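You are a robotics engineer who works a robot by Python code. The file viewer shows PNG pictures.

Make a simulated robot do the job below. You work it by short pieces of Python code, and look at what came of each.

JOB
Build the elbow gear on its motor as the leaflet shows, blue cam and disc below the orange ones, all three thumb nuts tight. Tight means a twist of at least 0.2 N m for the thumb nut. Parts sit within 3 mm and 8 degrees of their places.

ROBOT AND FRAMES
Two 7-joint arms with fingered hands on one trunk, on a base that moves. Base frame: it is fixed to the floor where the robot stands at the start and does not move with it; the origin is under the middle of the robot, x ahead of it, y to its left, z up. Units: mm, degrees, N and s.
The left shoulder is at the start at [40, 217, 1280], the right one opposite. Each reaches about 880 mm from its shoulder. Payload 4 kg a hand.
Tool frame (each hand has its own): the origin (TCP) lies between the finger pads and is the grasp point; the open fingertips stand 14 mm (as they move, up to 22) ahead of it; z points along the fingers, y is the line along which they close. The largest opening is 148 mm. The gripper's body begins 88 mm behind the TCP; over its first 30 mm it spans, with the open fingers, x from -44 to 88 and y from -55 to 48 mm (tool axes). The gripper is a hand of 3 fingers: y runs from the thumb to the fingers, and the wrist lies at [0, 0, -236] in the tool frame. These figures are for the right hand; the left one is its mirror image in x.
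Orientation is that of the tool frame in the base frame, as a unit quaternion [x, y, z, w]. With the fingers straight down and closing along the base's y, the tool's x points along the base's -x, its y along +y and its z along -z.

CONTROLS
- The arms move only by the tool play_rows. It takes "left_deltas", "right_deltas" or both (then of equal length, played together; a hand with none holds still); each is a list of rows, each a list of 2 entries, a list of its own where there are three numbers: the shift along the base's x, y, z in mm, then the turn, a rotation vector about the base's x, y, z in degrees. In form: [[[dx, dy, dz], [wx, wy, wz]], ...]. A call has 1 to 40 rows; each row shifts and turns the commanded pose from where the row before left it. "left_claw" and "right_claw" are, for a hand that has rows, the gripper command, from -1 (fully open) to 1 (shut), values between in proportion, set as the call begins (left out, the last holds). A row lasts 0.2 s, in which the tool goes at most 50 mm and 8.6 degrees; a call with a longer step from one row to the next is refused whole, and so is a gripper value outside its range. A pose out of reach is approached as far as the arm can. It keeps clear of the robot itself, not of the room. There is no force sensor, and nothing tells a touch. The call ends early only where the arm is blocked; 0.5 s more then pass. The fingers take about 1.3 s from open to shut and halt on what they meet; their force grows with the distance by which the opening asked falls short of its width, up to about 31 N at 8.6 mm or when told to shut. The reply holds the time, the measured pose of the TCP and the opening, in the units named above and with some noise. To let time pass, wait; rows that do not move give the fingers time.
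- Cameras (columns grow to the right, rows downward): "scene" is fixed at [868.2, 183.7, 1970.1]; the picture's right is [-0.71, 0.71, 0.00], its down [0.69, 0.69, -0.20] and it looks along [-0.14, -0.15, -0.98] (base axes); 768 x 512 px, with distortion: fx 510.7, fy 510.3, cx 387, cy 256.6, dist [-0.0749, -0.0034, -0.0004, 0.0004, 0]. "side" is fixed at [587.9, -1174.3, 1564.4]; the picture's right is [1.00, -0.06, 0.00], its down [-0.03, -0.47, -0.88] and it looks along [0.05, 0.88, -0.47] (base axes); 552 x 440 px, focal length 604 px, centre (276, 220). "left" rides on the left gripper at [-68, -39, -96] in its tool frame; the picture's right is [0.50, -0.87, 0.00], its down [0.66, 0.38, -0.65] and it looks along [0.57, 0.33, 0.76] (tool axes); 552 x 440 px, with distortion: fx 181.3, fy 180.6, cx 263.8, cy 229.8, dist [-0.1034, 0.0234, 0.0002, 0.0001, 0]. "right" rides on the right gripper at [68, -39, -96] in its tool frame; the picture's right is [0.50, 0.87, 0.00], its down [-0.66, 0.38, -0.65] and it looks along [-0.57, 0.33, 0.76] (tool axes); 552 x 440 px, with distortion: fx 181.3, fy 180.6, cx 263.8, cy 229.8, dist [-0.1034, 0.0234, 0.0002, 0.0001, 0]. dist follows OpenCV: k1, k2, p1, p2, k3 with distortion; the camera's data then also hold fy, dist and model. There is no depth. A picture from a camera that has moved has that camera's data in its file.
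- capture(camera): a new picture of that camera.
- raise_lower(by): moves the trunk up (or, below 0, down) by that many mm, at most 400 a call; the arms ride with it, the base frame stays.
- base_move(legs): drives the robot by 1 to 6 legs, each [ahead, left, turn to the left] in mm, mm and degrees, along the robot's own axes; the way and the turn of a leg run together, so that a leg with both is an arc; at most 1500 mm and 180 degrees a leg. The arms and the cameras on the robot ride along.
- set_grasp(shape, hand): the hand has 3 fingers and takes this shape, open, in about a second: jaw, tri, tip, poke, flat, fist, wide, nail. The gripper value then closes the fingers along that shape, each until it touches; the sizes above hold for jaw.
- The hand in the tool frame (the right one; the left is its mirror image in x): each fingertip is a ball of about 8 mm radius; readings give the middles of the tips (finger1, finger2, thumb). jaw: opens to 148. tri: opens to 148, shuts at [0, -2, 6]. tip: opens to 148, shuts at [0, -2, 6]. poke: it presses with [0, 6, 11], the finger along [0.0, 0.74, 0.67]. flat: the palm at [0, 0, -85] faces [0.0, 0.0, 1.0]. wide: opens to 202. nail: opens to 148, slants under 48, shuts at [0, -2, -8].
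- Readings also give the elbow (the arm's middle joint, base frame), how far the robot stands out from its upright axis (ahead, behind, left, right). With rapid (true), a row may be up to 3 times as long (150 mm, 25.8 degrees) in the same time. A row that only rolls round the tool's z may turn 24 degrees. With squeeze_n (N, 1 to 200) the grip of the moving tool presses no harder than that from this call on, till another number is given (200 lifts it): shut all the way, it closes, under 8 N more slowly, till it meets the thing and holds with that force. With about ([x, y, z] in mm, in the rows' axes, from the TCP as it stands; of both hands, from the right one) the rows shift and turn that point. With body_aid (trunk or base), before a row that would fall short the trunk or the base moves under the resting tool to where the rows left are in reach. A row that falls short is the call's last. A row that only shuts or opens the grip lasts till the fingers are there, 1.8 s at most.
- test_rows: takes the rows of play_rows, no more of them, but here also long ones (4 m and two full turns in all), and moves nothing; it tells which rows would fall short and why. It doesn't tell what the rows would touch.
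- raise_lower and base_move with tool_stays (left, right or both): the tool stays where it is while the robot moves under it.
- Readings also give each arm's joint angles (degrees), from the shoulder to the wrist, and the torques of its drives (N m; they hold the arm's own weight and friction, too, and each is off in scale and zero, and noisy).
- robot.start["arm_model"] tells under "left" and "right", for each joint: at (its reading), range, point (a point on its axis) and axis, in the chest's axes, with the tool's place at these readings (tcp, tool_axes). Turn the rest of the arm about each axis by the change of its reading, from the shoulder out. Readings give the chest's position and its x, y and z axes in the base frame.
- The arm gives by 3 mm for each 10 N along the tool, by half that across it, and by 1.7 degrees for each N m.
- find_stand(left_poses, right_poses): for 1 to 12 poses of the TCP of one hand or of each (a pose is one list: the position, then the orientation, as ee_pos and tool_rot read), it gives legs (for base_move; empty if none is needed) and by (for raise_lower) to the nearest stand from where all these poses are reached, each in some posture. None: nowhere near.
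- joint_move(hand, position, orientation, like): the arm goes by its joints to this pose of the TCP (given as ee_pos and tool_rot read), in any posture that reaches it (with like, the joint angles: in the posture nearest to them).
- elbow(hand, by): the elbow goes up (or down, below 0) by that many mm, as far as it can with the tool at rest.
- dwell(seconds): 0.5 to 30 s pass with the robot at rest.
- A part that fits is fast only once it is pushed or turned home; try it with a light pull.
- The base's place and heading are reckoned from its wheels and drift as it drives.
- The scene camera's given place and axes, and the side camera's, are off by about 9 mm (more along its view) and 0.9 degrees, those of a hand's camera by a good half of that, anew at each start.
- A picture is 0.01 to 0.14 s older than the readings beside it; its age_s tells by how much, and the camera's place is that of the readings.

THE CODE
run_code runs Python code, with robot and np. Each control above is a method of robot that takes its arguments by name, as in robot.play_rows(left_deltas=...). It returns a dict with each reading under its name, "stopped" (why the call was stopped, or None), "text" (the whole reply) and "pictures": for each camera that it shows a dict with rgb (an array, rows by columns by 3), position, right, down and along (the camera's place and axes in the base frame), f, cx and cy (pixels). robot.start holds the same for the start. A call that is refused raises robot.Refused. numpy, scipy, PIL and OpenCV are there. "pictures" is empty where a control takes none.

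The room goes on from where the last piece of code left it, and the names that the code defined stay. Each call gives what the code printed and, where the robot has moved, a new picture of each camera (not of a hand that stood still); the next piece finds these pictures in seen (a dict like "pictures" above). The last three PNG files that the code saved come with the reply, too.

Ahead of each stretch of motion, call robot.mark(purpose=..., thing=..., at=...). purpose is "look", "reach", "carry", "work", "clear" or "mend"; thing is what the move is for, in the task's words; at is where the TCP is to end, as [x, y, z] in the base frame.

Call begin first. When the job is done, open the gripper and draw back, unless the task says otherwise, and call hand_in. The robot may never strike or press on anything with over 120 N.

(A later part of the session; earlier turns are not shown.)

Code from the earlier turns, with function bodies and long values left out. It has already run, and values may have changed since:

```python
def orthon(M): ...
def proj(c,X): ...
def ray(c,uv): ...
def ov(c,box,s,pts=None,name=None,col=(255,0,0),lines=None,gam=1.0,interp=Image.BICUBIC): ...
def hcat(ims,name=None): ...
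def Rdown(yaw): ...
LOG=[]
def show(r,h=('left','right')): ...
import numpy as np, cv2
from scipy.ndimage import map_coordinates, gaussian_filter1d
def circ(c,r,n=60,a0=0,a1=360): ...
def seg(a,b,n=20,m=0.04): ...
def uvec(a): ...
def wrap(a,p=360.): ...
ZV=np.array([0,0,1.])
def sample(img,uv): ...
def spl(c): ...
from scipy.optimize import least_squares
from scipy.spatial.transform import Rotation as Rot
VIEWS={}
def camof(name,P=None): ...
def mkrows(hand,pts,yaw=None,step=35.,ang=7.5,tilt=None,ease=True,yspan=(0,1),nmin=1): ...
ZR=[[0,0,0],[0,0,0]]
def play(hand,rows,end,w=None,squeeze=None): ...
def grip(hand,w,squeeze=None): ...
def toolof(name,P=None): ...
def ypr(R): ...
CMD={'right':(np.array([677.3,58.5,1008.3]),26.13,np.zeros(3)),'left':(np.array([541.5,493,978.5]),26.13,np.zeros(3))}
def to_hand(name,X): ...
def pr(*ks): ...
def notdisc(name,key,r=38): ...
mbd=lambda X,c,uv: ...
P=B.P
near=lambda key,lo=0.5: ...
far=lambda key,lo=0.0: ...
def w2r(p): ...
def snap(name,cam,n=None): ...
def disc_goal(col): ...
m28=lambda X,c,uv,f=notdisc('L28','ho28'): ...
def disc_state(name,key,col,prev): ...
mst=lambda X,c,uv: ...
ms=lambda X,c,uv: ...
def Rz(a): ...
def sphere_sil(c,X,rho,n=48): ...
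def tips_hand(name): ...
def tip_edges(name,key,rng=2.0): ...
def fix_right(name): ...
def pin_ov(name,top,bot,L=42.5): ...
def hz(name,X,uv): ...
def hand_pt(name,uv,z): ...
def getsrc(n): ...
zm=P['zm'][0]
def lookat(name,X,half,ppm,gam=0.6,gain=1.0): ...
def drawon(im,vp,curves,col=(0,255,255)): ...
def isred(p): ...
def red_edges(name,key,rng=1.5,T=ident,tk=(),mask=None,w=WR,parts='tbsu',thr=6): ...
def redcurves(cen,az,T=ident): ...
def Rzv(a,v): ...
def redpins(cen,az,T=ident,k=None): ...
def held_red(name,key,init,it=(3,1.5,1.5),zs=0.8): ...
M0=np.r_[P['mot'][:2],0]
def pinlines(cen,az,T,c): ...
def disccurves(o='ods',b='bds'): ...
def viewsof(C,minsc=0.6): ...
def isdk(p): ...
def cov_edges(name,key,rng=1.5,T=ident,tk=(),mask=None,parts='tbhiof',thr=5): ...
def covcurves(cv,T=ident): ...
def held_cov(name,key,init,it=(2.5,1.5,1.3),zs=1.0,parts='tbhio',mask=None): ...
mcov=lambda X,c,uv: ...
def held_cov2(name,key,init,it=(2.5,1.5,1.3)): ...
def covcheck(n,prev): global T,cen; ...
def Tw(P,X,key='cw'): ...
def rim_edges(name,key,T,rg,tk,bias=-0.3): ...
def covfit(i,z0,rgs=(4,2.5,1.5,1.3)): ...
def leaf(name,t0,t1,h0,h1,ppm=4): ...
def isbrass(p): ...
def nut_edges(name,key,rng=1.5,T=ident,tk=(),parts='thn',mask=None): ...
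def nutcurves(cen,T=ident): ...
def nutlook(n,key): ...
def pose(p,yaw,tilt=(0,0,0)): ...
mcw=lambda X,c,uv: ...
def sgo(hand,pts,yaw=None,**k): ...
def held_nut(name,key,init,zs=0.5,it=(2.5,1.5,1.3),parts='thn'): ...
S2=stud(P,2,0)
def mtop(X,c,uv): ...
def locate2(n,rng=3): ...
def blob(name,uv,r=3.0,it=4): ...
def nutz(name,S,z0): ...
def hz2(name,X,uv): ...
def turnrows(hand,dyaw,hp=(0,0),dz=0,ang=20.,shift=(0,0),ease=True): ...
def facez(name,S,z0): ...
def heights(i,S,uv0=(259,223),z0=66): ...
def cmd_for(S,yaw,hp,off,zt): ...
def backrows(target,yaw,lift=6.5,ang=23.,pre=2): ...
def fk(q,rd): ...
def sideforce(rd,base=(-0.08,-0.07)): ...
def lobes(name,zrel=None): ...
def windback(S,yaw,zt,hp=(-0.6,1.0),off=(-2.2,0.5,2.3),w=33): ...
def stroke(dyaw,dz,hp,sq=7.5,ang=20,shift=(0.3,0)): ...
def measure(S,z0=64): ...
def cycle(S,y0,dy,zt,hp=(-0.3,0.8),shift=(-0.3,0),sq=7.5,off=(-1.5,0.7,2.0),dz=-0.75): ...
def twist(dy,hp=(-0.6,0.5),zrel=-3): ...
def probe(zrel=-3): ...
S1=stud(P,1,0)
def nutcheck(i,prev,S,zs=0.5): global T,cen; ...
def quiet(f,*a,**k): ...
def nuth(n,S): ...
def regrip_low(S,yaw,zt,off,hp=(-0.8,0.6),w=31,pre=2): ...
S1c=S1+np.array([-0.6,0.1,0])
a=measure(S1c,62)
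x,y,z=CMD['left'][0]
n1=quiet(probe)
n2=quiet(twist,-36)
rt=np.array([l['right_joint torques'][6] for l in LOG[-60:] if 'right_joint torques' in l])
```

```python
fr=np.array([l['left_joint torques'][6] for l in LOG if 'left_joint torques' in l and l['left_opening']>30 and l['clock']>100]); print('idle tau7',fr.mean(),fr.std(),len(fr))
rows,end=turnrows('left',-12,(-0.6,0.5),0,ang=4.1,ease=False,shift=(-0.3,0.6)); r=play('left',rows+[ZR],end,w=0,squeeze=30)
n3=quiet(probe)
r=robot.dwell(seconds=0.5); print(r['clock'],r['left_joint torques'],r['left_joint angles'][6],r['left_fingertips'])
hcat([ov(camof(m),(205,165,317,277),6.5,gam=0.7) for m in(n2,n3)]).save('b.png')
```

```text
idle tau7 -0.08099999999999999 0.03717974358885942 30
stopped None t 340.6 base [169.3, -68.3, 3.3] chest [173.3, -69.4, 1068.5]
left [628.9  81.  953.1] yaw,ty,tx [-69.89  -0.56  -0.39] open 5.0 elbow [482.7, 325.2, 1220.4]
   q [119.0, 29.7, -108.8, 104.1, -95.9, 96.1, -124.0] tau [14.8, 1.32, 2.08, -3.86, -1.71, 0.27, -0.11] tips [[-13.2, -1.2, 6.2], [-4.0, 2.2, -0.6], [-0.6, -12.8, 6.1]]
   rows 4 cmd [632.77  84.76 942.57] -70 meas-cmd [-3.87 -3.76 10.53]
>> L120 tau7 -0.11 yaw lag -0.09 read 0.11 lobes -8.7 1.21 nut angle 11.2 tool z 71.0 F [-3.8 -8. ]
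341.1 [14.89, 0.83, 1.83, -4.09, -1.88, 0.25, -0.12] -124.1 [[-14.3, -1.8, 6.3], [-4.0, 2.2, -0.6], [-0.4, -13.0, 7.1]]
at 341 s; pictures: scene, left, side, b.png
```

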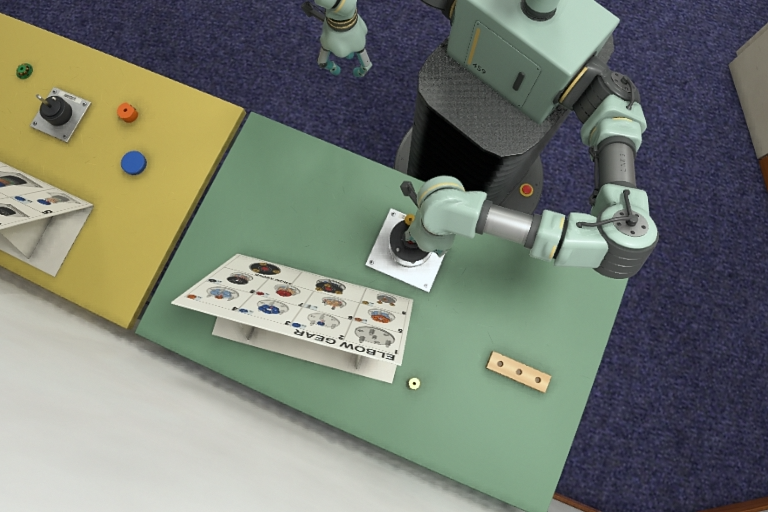

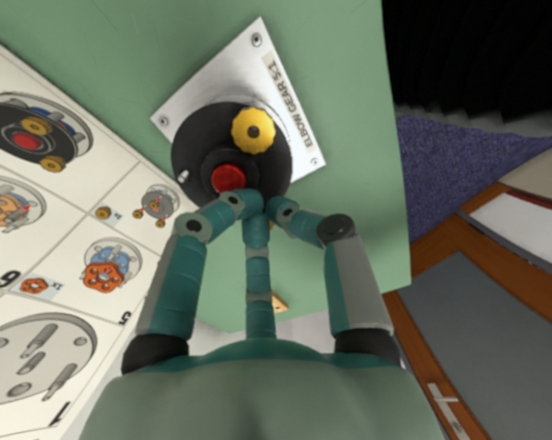

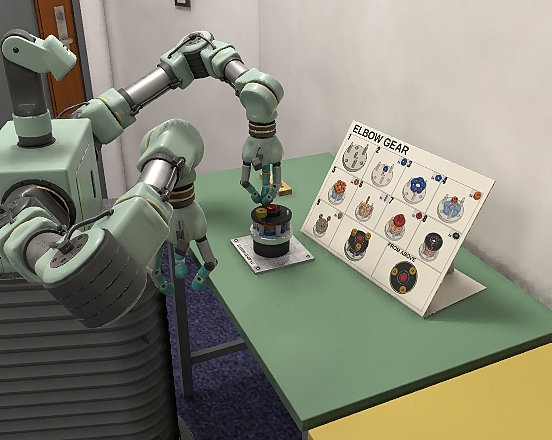

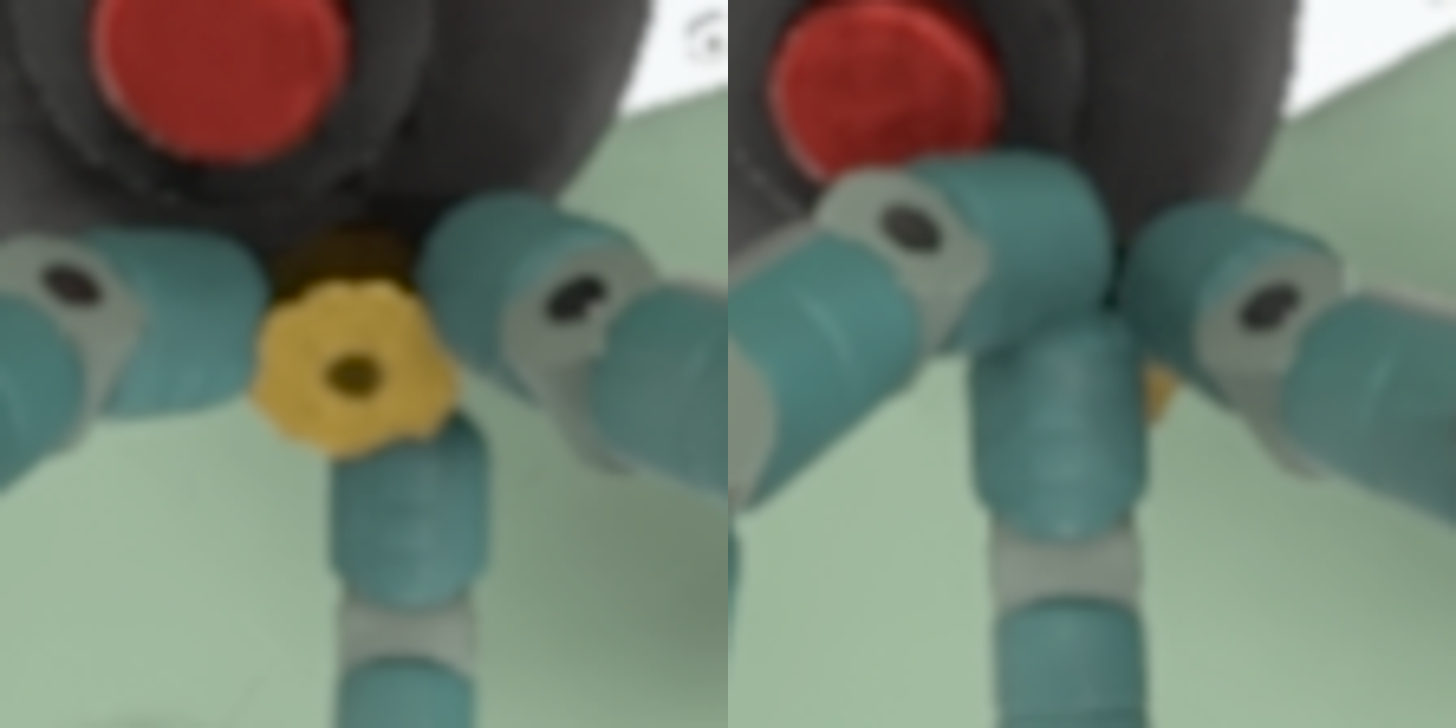

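```python
x,y,z=CMD['left'][0]
tgt=cmd_for(S1c,-31,(-0.8,0.6),(-1.6,1.7,3.0),61.8); print(tgt)
robot.mark(purpose='mend',thing='thumb nut',at=[float(v) for v in tgt])
r1,e1=mkrows('left',[[x,y,z+6]],step=3.1,ease=False); sv=CMD['left']; CMD['left']=e1
r2,e2=mkrows('left',[[tgt[0],tgt[1],z+5]],-31,ang=8.3,ease=False); CMD['left']=e2
r3,e3=mkrows('left',[tgt],step=3.1,ease=False); CMD['left']=sv
r=play('left',r1+[ZR]+r2+r3,e3,w=31,squeeze=20)
a=measure(S1c,62); print(lobes(a,0.5)); print('nut in hand',to_hand(a,S1c+(zm+62.3)*ZV))
hcat([ov(camof(a),(200,160,320,270),7,gam=0.7),lookat('D'+a[1:],S1+(zm+55)*ZV,45,7.7,0.6)[0]]).save('b.png')
```

```text
[633.36  83.94 940.37]
stopped None t 344.5 base [169.2, -68.3, 3.3] chest [174.4, -68.6, 1068.6]
left [631.9  86.5 944.1] yaw,ty,tx [-30.63  -0.28   0.16] open 32.5 elbow [483.8, 322.7, 1214.9]
   q [117.4, 29.8, -108.0, 104.1, -97.9, 97.4, -84.9] tau [18.31, -0.62, 6.31, -2.91, -0.1, -0.15, -0.05] tips [[-19.6, 12.4, 6.4], [19.6, 11.6, 6.1], [0.9, -24.1, 6.1]]
   rows 11 cmd [633.36  83.94 940.37] -31 meas-cmd [-1.46  2.56  3.73]
L121 tool from camera [633.69  84.54 944.4 ] [-30.95  -0.08   0.12] (reckoned)-cmd [-1.05  2.69  4.02]
L121 tool [632.84  84.27 943.86] [-30.83  -0.31   0.17] -cmd [-1.89  2.42  3.48] sd [0.1  0.09 0.08]
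121 px [260.62 224.78] hand cam 63.04 [0.33 0.  ] side face 62.92 side hole (np.float64(63.14), array([ 0.28, -0.  ])) tool 62.28 cmd 58.8 read 62.53
(np.float64(14.3), np.float64(1.55))
nut in hand [-0.17  0.14  0.02]
at 345 s; pictures: scene, left, side, b.png
```

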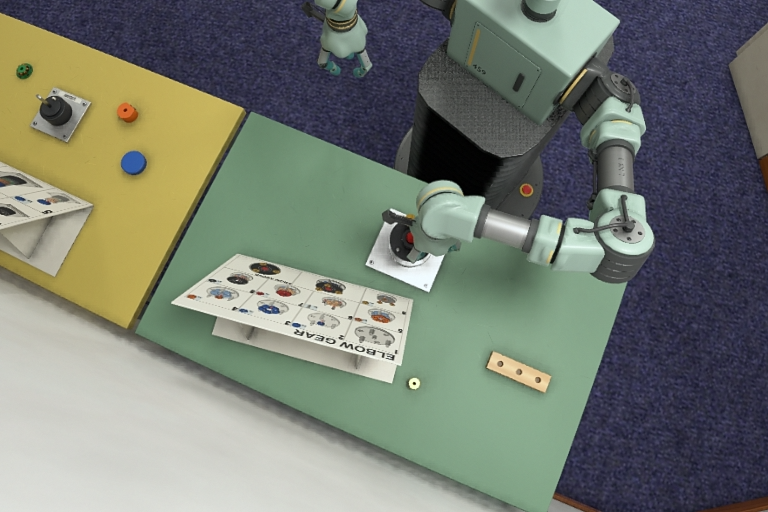

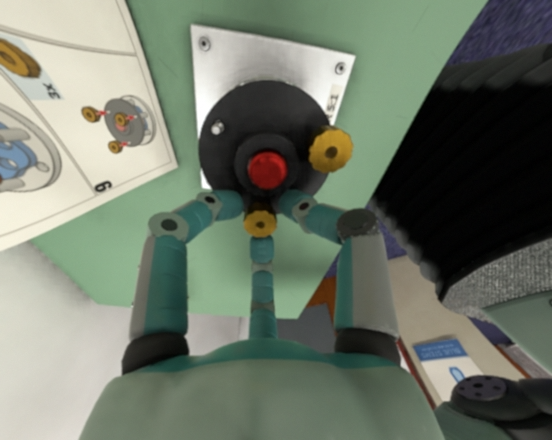

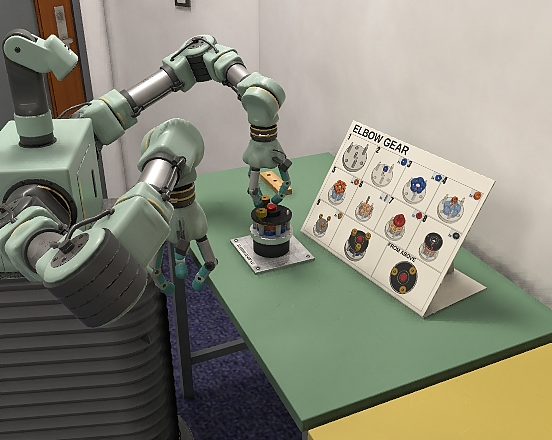

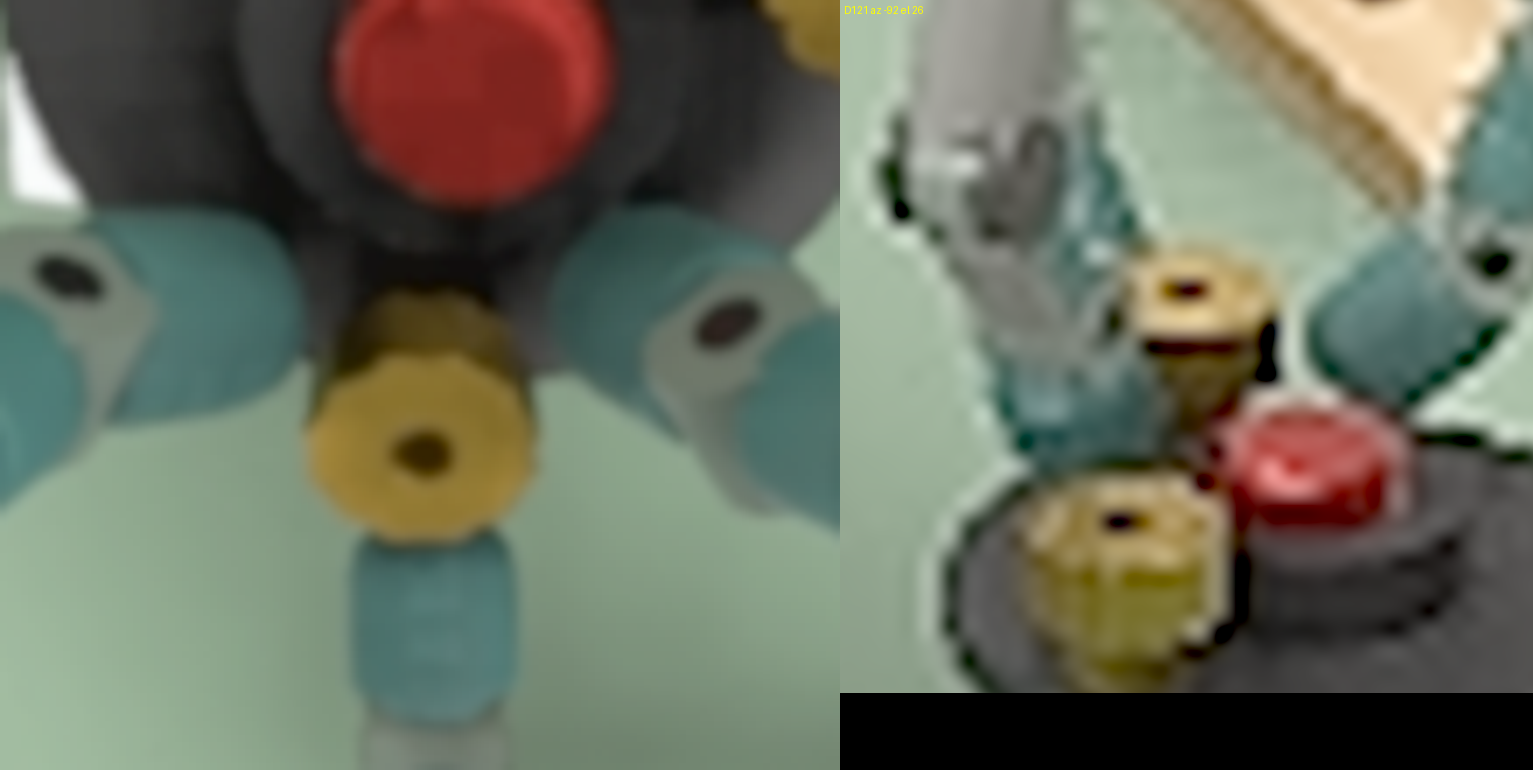

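```python
robot.mark(purpose='work',thing='thumb nut',at=[float(v) for v in CMD['left'][0]])
r=grip('left',0,28); n1=quiet(probe,0.5); n2=quiet(twist,-30,(-0.3,0.3),0.5); print(LOG[-1]['left_fingertips'],LOG[-1]['left_joint torques'])
r=robot.dwell(seconds=0.5); print(r['clock'],r['left_joint torques'],r['left_joint angles'][6],r['left_fingertips'])
hcat([ov(camof(m),(215,175,307,267),6.5,gam=0.7) for m in(a,n1,n2)]).save('b.png')
```

```text
stopped None t 346.3 base [169.2, -68.3, 3.3] chest [174.6, -68.4, 1068.6]
left [631.7  86.8 942.9] yaw,ty,tx [-30.74  -0.17   0.19] open 21.2 elbow [483.8, 322.7, 1214.9]
   q [117.3, 29.8, -108.0, 104.2, -97.9, 97.4, -84.8] tau [21.4, -0.98, 7.42, -4.27, -0.15, -0.12, -0.1] tips [[-15.0, 8.9, 5.4], [14.0, 8.8, 5.4], [0.4, -16.9, 5.2]]
   rows 1 cmd [633.36  83.94 940.37] -31 meas-cmd [-1.66  2.86  2.53]
>> L122 tau7 -0.1 yaw lag 0.08 read 0.26 lobes 14.2 1.01 nut angle 13.3 tool z 61.5 F [-0.3 -0. ]
>> L123 tau7 -0.19 yaw lag 0.32 read 0.49 lobes 12.9 1.84 nut angle 12.2 tool z 61.2 F [-1.7  2.1]
[[-10.9, 13.9, 4.6], [16.1, 3.1, 5.3], [-0.3, -15.7, 4.2]] [21.59, -1.44, 8.34, -4.21, -0.24, -0.61, -0.19]
348.3 [21.36, -1.56, 8.68, -4.01, -0.22, -0.85, -0.25] -114.5 [[-12.1, 13.5, 5.8], [15.2, 4.1, 5.0], [-0.3, -15.7, 4.2]]
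at 348 s; pictures: scene, left, side, b.png
```

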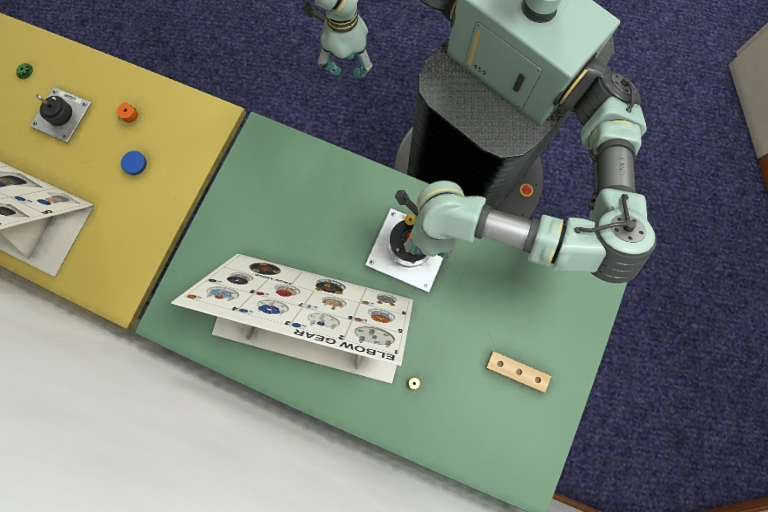

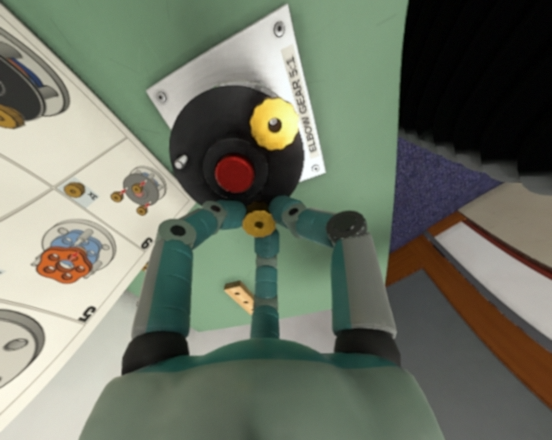

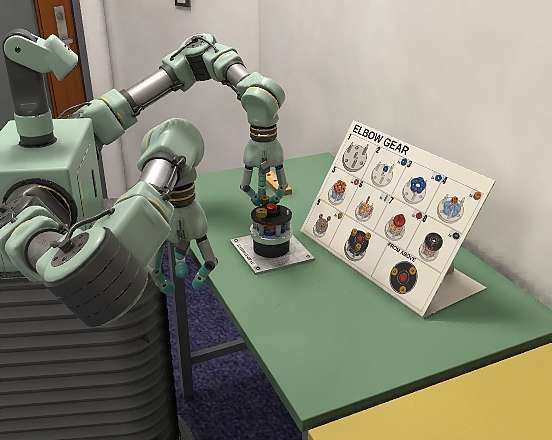

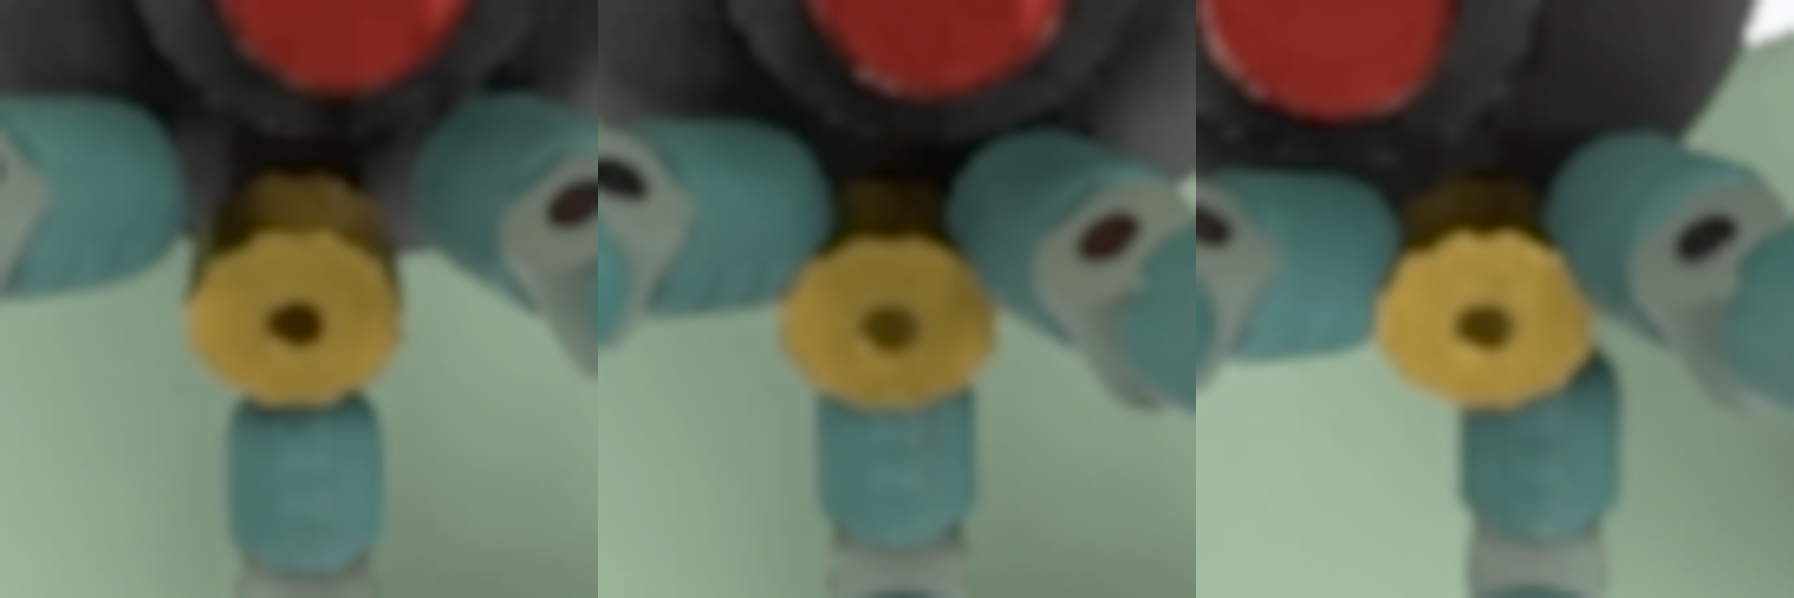

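```python
for j in range(4):
    r=robot.dwell(seconds=0.6); print(r['clock'],r['left_joint torques'],r['left_joint angles'][6],r['left_fingertips'],r['left_ee_pos'])
    if r['left_joint torques'][6]<-0.5 or r['left_opening']<17: break
show(r,'left'); LOG[-1]['cmd']=dict(CMD); n3=quiet(probe,0.5)
hcat([ov(camof(m),(215,175,307,267),6.5,gam=0.7) for m in(n1,n2,n3)]).save('b.png')
```

```text
348.9 [21.46, -1.94, 9.07, -3.95, -0.26, -1.13, -0.35] -114.3 [[-12.8, 13.8, 4.9], [14.8, 4.2, 5.0], [-0.3, -15.7, 4.2]] [630.7, 86.0, 943.6]
349.5 [21.12, -2.82, 9.4, -3.92, -0.16, -1.59, -0.41] -114.2 [[-15.7, 11.0, 3.8], [12.3, 7.9, 5.7], [-0.3, -15.7, 4.2]] [629.4, 89.2, 943.1]
350.1 [20.95, 1.3, 6.08, -6.55, -2.86, -0.79, -0.15] -114.4 [[-11.0, -13.4, -5.0], [-17.7, 6.2, -13.1], [-0.7, -10.7, 1.3]] [629.4, 81.3, 944.4]
350.7 [20.79, 2.99, 4.02, -7.84, -3.94, -0.66, -0.17] -114.7 [[-10.3, -13.5, -1.1], [-12.0, -0.7, -5.7], [0.2, -8.3, 4.3]] [625.0, 79.7, 946.4]
stopped None t 350.7 base [169.1, -68.5, 3.3] chest [172.2, -70.4, 1067.8]
left [625.   79.7 946.4] yaw,ty,tx [-60.93   0.12  -0.2 ] open 0.0 elbow [486.3, 321.8, 1215.4]
   q [117.9, 29.5, -108.5, 104.3, -96.4, 96.5, -114.7] tau [20.79, 2.99, 4.02, -7.84, -3.94, -0.66, -0.17] tips [[-10.3, -13.5, -1.1], [-12.0, -0.7, -5.7], [0.2, -8.3, 4.3]]
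>> L124 tau7 -0.17 yaw lag -0.11 read 0.07 lobes -10.4 0.64 nut angle -11.5 tool z 64.1 F [-12.3 -12. ]
at 351 s; pictures: scene, left, side, b.png
```

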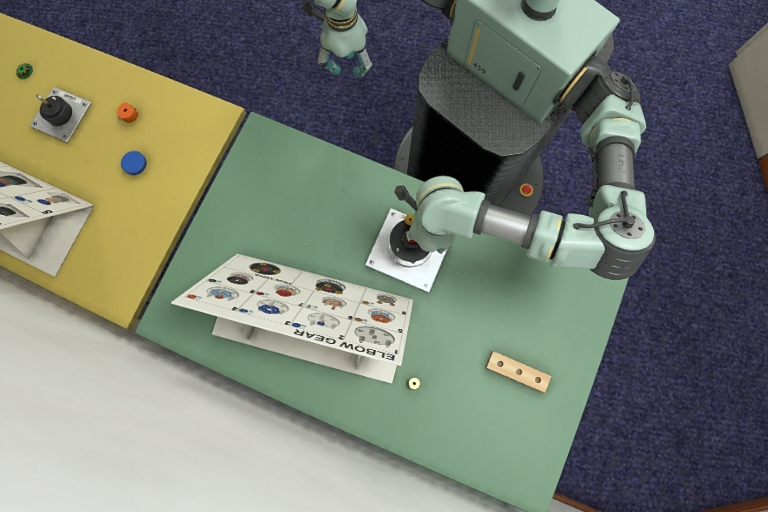

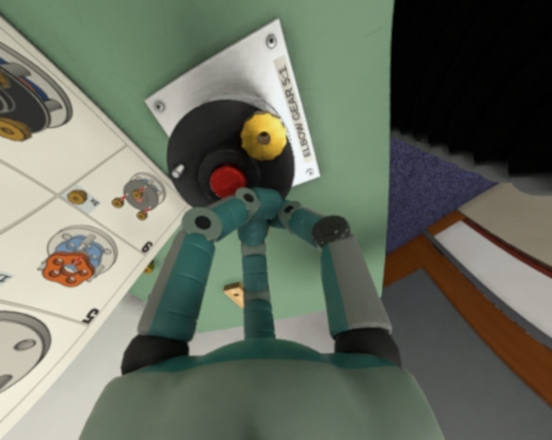

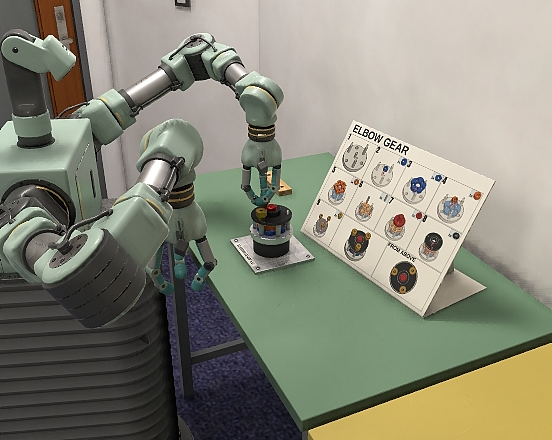

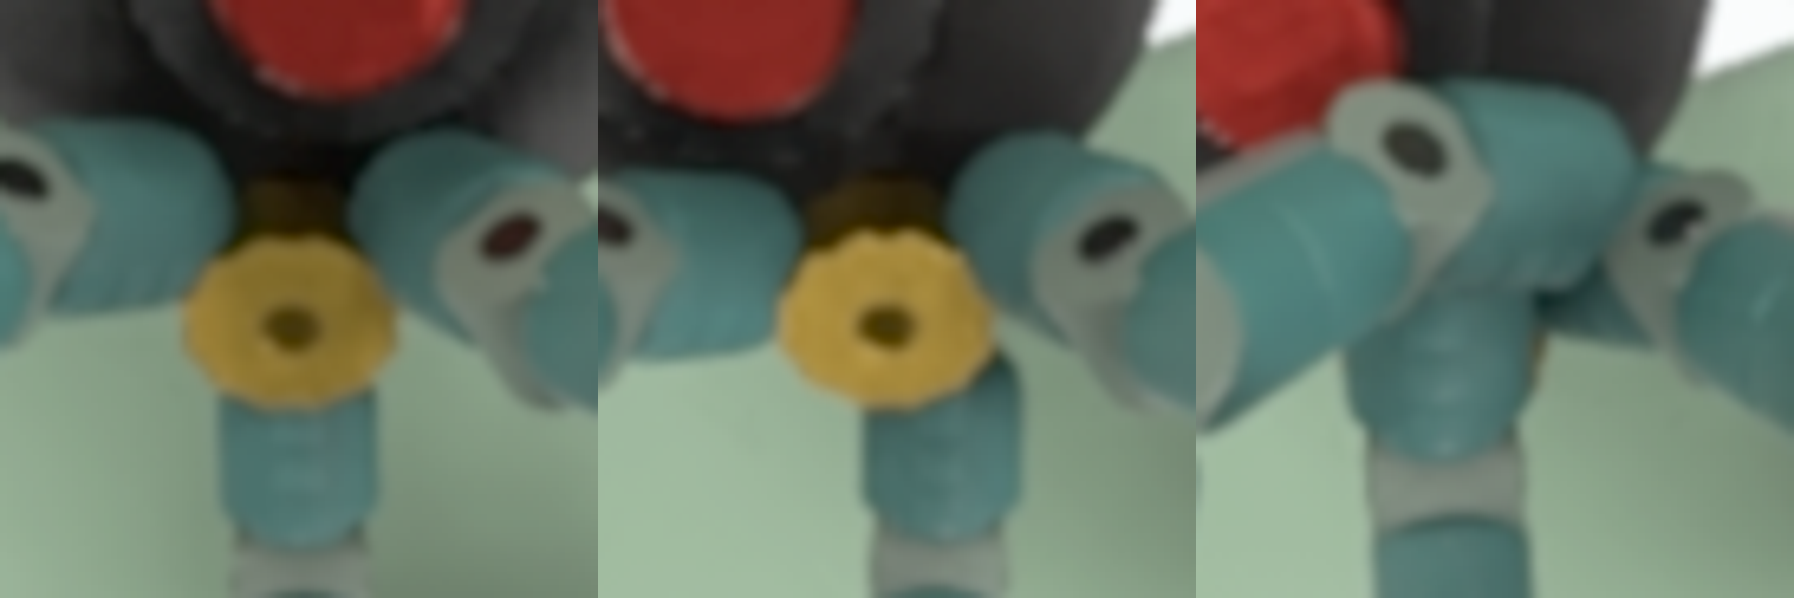

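```python
x,y,z=CMD['left'][0]
robot.mark(purpose='clear',thing='thumb nut',at=[x,y,z+22])
r=sgo('left',[[x,y,z+8],[x,y,z+22]],-53,w=33,squeeze=7.5,step=6,pad=1)
a=measure(S1c,62); p,R=toolof(a); lb=lobes(a,62.3+zm-p[2]); print(lb,'nut angle',wrap(lb[0]+ypr(R)[0],30))
def nutangle(n,S,z=62.4):
    c=camof(n); uv=blob(n,proj(c,S+(zm+z)*ZV)[0],max(3,4.5*np.linalg.norm(np.diff(proj(c,np.array([S+(zm+z)*ZV,S+(zm+z)*ZV+c['right']])),axis=0))))
    v=ray(c,uv[None])[0]; cen=c['position']+v*((zm+z-c['position'][2])/v[2]); a=np.arange(0,360,1.5); rs=np.arange(10.6,12.9,0.4)
    X=cen+np.stack([np.cos(np.radians(a)),np.sin(np.radians(a)),0*a],1)[:,None,:]*rs[None,:,None]
    col=sample(spl(VIEWS[n]),proj(c,X.reshape(-1,3)).reshape(len(a),len(rs),2)).mean(1)@np.array([.6,.4,-.3])
    col=col-gaussian_filter1d(col,8,mode='wrap'); zz=(col*np.exp(12j*np.radians(a))).mean()
    return round(float(np.degrees(np.angle(zz))/12),1),round(float(abs(zz)),2)
print('nut B',[(m,nutangle(m,S1c)) for m in('L117','L119','L121','L123',a)])
print('nut A',[(m,nutangle(m,S2)) for m in('L93','L95','L96','L101','L117','L121',a)])
hcat([ov(camof(a),(150,70,370,270),4,gam=0.7),lookat('D'+a[1:],M0+(zm+45)*ZV,60,6.6,0.6)[0]]).save('b.png')
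```

```text
stopped None t 353.1 base [169.2, -68.3, 3.3] chest [175.3, -68.3, 1069.3]
left [631.1  85.8 966.3] yaw,ty,tx [-52.72  -0.26  -0.26] open 34.1 elbow [477.9, 325.1, 1225.0]
   q [120.1, 29.7, -108.0, 102.8, -95.8, 98.9, -109.0] tau [17.98, -0.74, 6.13, -3.18, -0.1, -0.15, -0.05] tips [[-21.4, 12.1, 5.4], [20.8, 11.4, 5.4], [0.2, -25.5, 4.7]]
   rows 6 cmd [633.14  83.94 962.37] -53 meas-cmd [-2.04  1.86  3.93]
L125 tool from camera [632.93  83.9  967.03] [-52.99  -0.23  -0.17] (reckoned)-cmd [-1.58  2.05  4.65]
L125 tool [632.05  83.82 966.05] [-52.89  -0.46  -0.2 ] -cmd [-2.46  1.96  3.67] sd [0.13 0.13 0.1 ]
125 px [259.69 208.31] hand cam 63.32 [0.14 0.01] side face 62.02 side hole (np.float64(63.36), array([0.06, 0.  ])) tool 84.47 cmd 80.8 read 84.73
(np.float64(-3.9), np.float64(1.28)) nut angle 3.206402712627444
nut B [('L117', (-10.5, 0.44)), ('L119', (-13.9, 1.51)), ('L121', (13.5, 1.53)), ('L123', (12.2, 1.91)), ('L125', (3.5, 1.33))]
nut A [('L93', (-12.2, 0.8)), ('L95', (-9.6, 1.73)), ('L96', (-11.9, 1.95)), ('L101', (-11.6, 4.92)), ('L117', (-11.5, 1.68)), ('L121', (-9.7, 1.99)), ('L125', (-11.4, 5.8))]
at 353 s; pictures: scene, left, side, b.png
```

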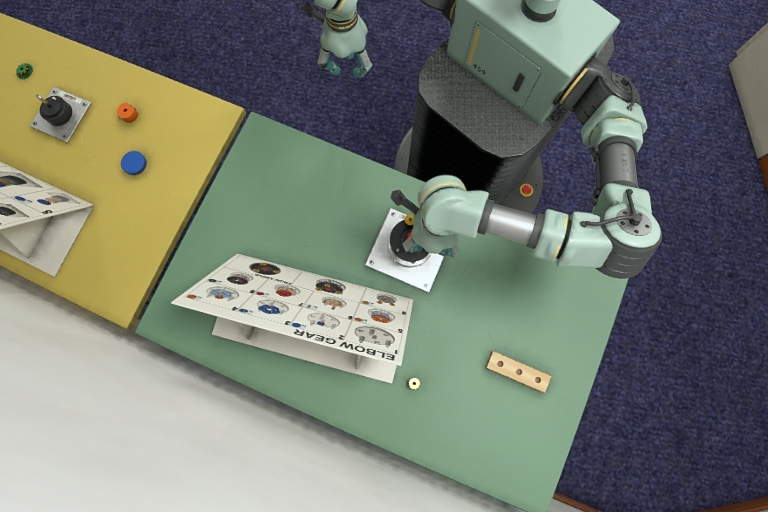

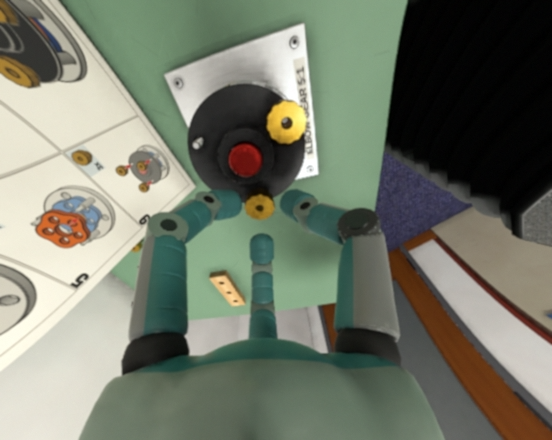

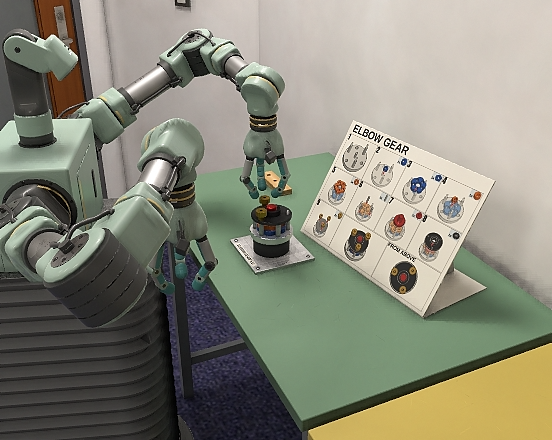

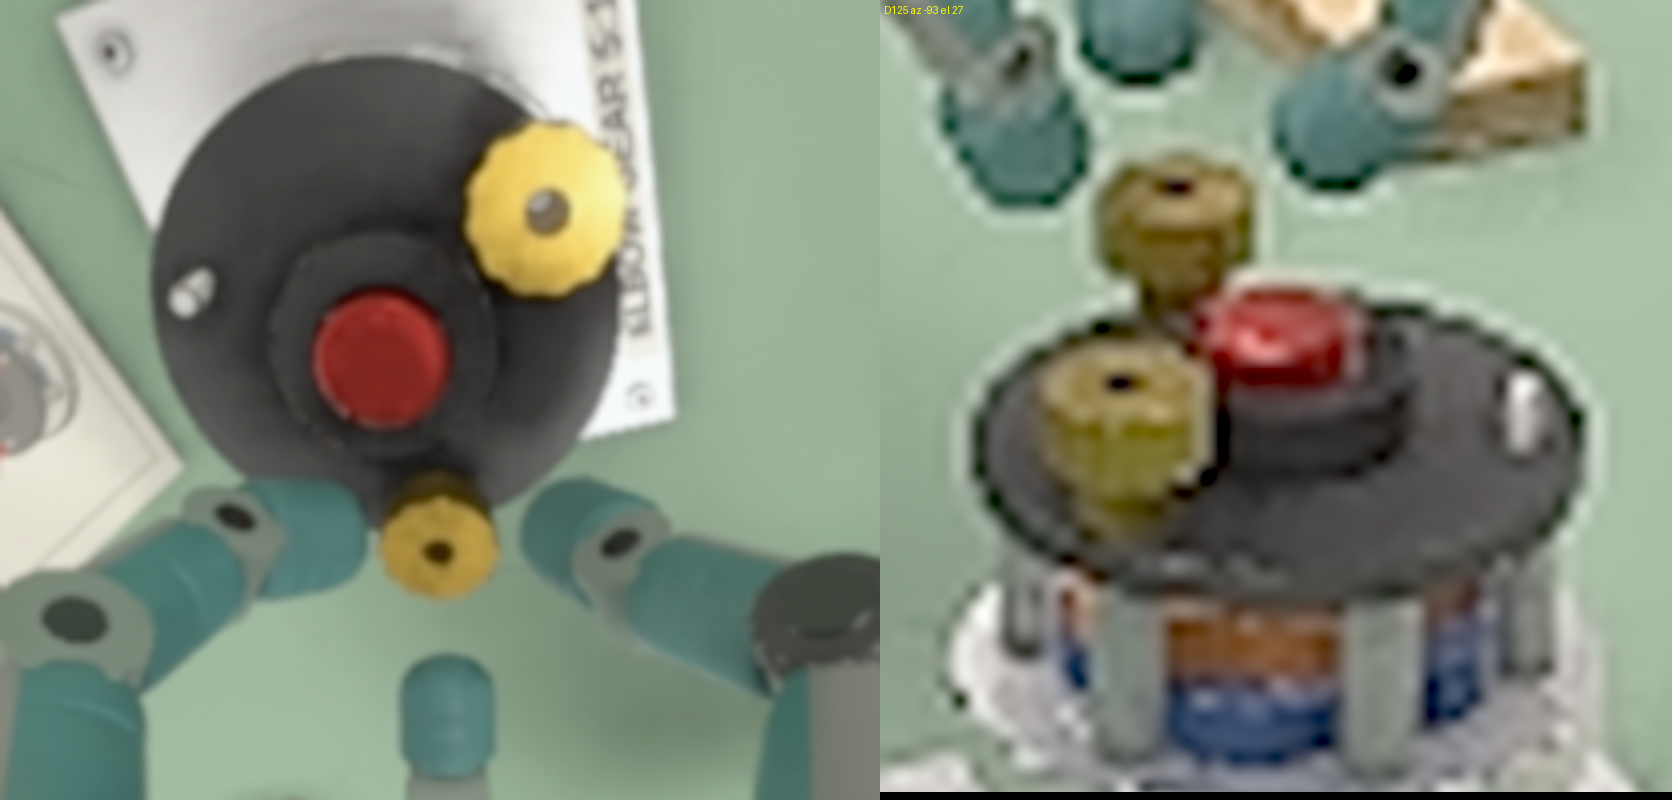

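```python
snap('S125','scene',8); pr('p_lfA','p_lfB','p_lfC','p_lfD')
p,R=toolof('L125'); rd=LOG[-1]; pts,ax,tcp=fk(rd['left_joint angles'],rd); print(pts.round(0),ax.round(2),tcp,p)
cs=[circ(p+h*ZV,rr) for h in(100,150,200,236,270) for rr in(45,)]
im1,vp=lookat('D125',p+170*ZV,170,2.6,0.7); im1=drawon(im1,vp,cs+[seg(p,p+300*ZV,10,0)])
im2,vp=lookat('S125',p+236*ZV,170,2.6,0.7); im2=drawon(im2,vp,[circ(p+236*ZV,45),circ(p+236*ZV,55),seg(p+236*ZV,p+236*ZV+80*ax[5],5,0)])
hcat([im1,im2]).save('b.png')
im3,vp=lookat('S125',P['nut3'],170,2.6,0.8)
im4,vp=lookat('L49',P['nut3']+60*ZV,200,2.2,0.8)
hcat([im3,im4]).save('c.png')
```

```text
p_lfA [724.39 134.71 826.64] sd None
   p_lfB [ 854.94  212.13 1084.31] sd None
   p_lfC [ 934.52 -226.63  826.65] sd None
   p_lfD [1064.8  -151.82 1084.29] sd None
[[ 201.   78. 1070.]
 [ 196.  149. 1071.]
 [ 275.  208. 1118.]
 [ 478.  322. 1229.]
 [ 542.  253. 1230.]
 [ 624.   85. 1206.]
 [ 625.   85. 1151.]] [[ 0.06 -1.   -0.  ]
 [-0.5  -0.03  0.86]
 [-0.72 -0.54 -0.44]
 [ 0.33  0.29 -0.9 ]
 [-0.44  0.89  0.13]
 [ 0.47  0.72  0.5 ]
 [-0.01  0.    1.  ]] [626.73  84.33 970.49] [632.05  83.82 966.05]
at 353 s; pictures: b.png, c.png
```

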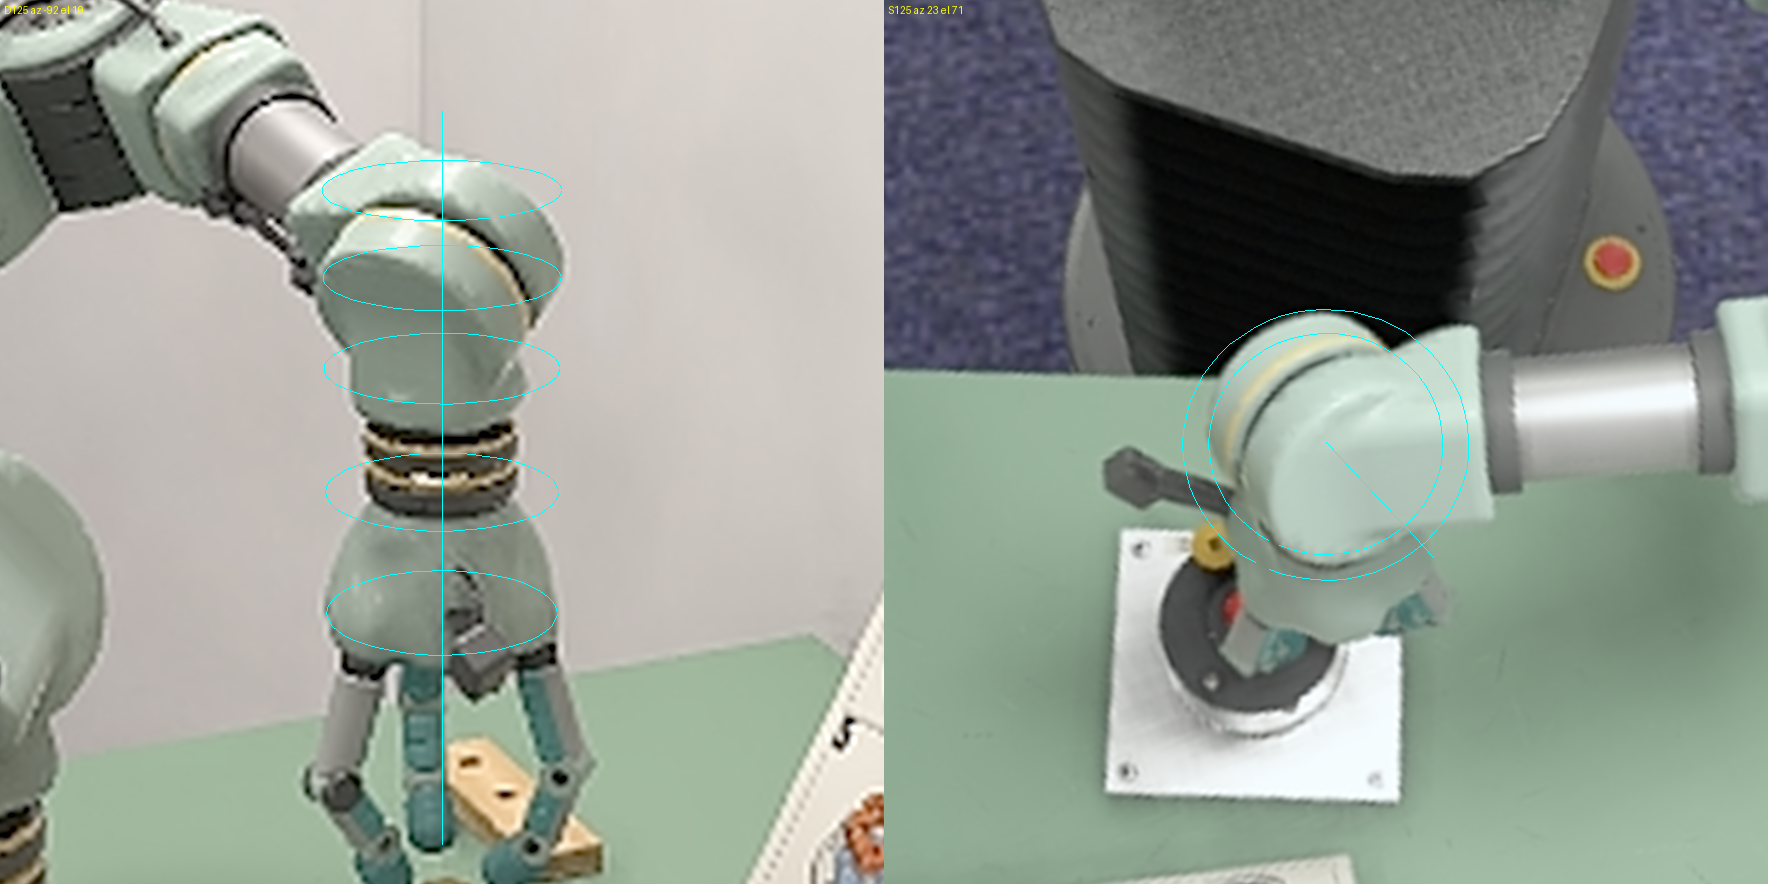

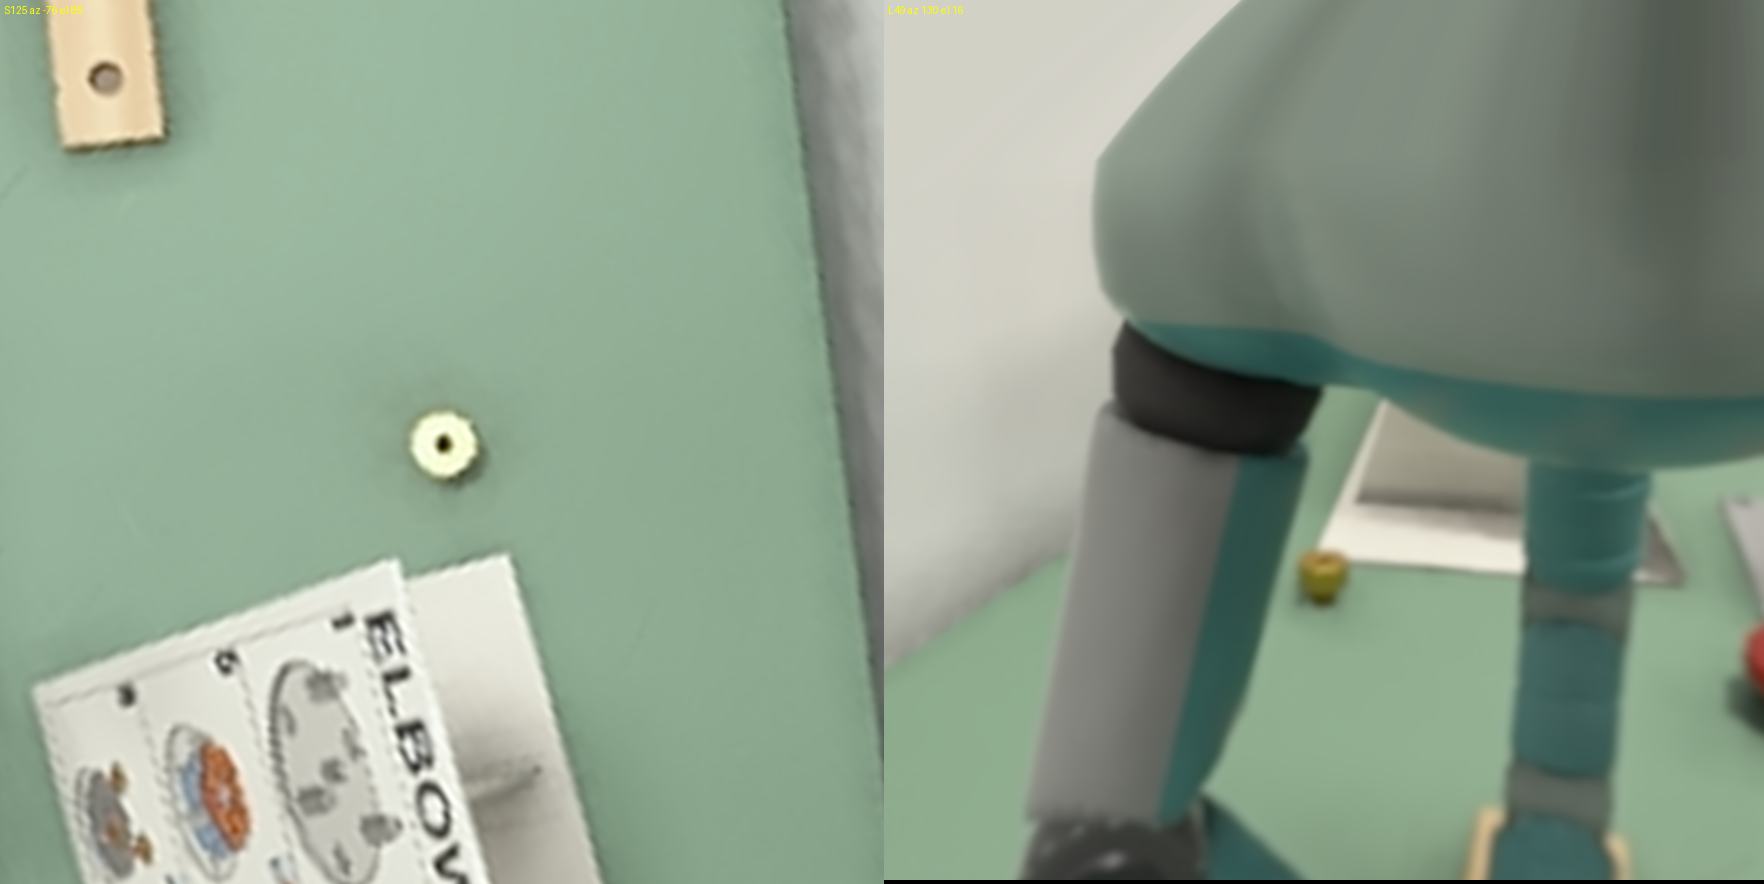

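```python
def fkfull(q,chest,A):
    am=robot.start['arm_model']['left']; pts=np.array(am['point'],float); ax=np.array(am['axis'],float); tcp=np.array(am['tcp'],float); TA=np.array(am['tool_axes'],float)
    for i in range(7):
        Rm=Rot.from_rotvec(ax[i]/np.linalg.norm(ax[i])*np.radians(q[i]-am['at'][i])).as_matrix(); o=pts[i].copy()
        pts[i+1:]=(pts[i+1:]-o)@Rm.T+o; ax[i+1:]=ax[i+1:]@Rm.T; tcp=(tcp-o)@Rm.T+o; TA=TA@Rm.T
    return pts@A+chest,ax@A,tcp@A+chest,orthon((TA@A)).T
rng_=np.array(robot.start['arm_model']['left']['range'])
def ik(p,Rm,chest,A,q0):
    def f(q):
        _,_,t,Rt=fkfull(q,chest,A); return np.r_[t-p,Rot.from_matrix(Rt@Rm.T).as_rotvec(degrees=True)*4,(q-q0)*0.01]
    s=least_squares(f,np.clip(q0,rng_[:,0]+1,rng_[:,1]-1),bounds=(rng_[:,0],rng_[:,1])); return s.x,np.abs(s.fun[:6]).max()
def tiltv(deg,az): return deg*uvec(az+90)
TL=tiltv(6.5,105); Rg=(Rot.from_rotvec(np.radians(TL))*Rdown(135)).as_matrix(); print('wrist dir',-Rg[:,2])
A=np.array(rd['chest axes']); ch=np.array(rd['chest position']); pg=w2r(P['nut3'])+np.array([0,0,2.5]); print(pg)
for fw in(0,50,70,90):
    q,e=ik(pg+[-5,1,4],Rg,ch+fw*A[0],A,np.array([100,45,-90,70,-125,120,40.])); pts,ax,_,_=fkfull(q,ch+fw*A[0],A); print(fw,q.round(0),round(e,2),'elbow',pts[3].round(0),'ax6',ax[5].round(2))
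print(robot.find_stand(left_poses=[pose(pg,135,TL),pose(pg+[-10,30,80],135,TL)])['text'])
```

```text
wrist dir [-0.03  0.11  0.99]
[853.19 269.59 845.01]
0 [  91.   14.  -87.   11. -120.  107.    4.] 7.63 elbow [ 554.  231. 1078.] ax6 [-0.6   0.7   0.39]
50 [  90.   31.  -87.   48. -121.  108.   24.] 0.0 elbow [ 565.  333. 1073.] ax6 [-0.32  0.86  0.4 ]
70 [  90.   36.  -86.   58. -121.  108.   30.] 0.0 elbow [ 569.  359. 1071.] ax6 [-0.24  0.88  0.4 ]
90 [  89.   39.  -86.   66. -121.  108.   34.] 0.0 elbow [ 575.  380. 1069.] ax6 [-0.18  0.9   0.4 ]
legs: [[75.0, 0.0, 0.0], [0.0, 0.0, -30.0]]
by: 0.0
at 353 s; pictures: scene, side
```

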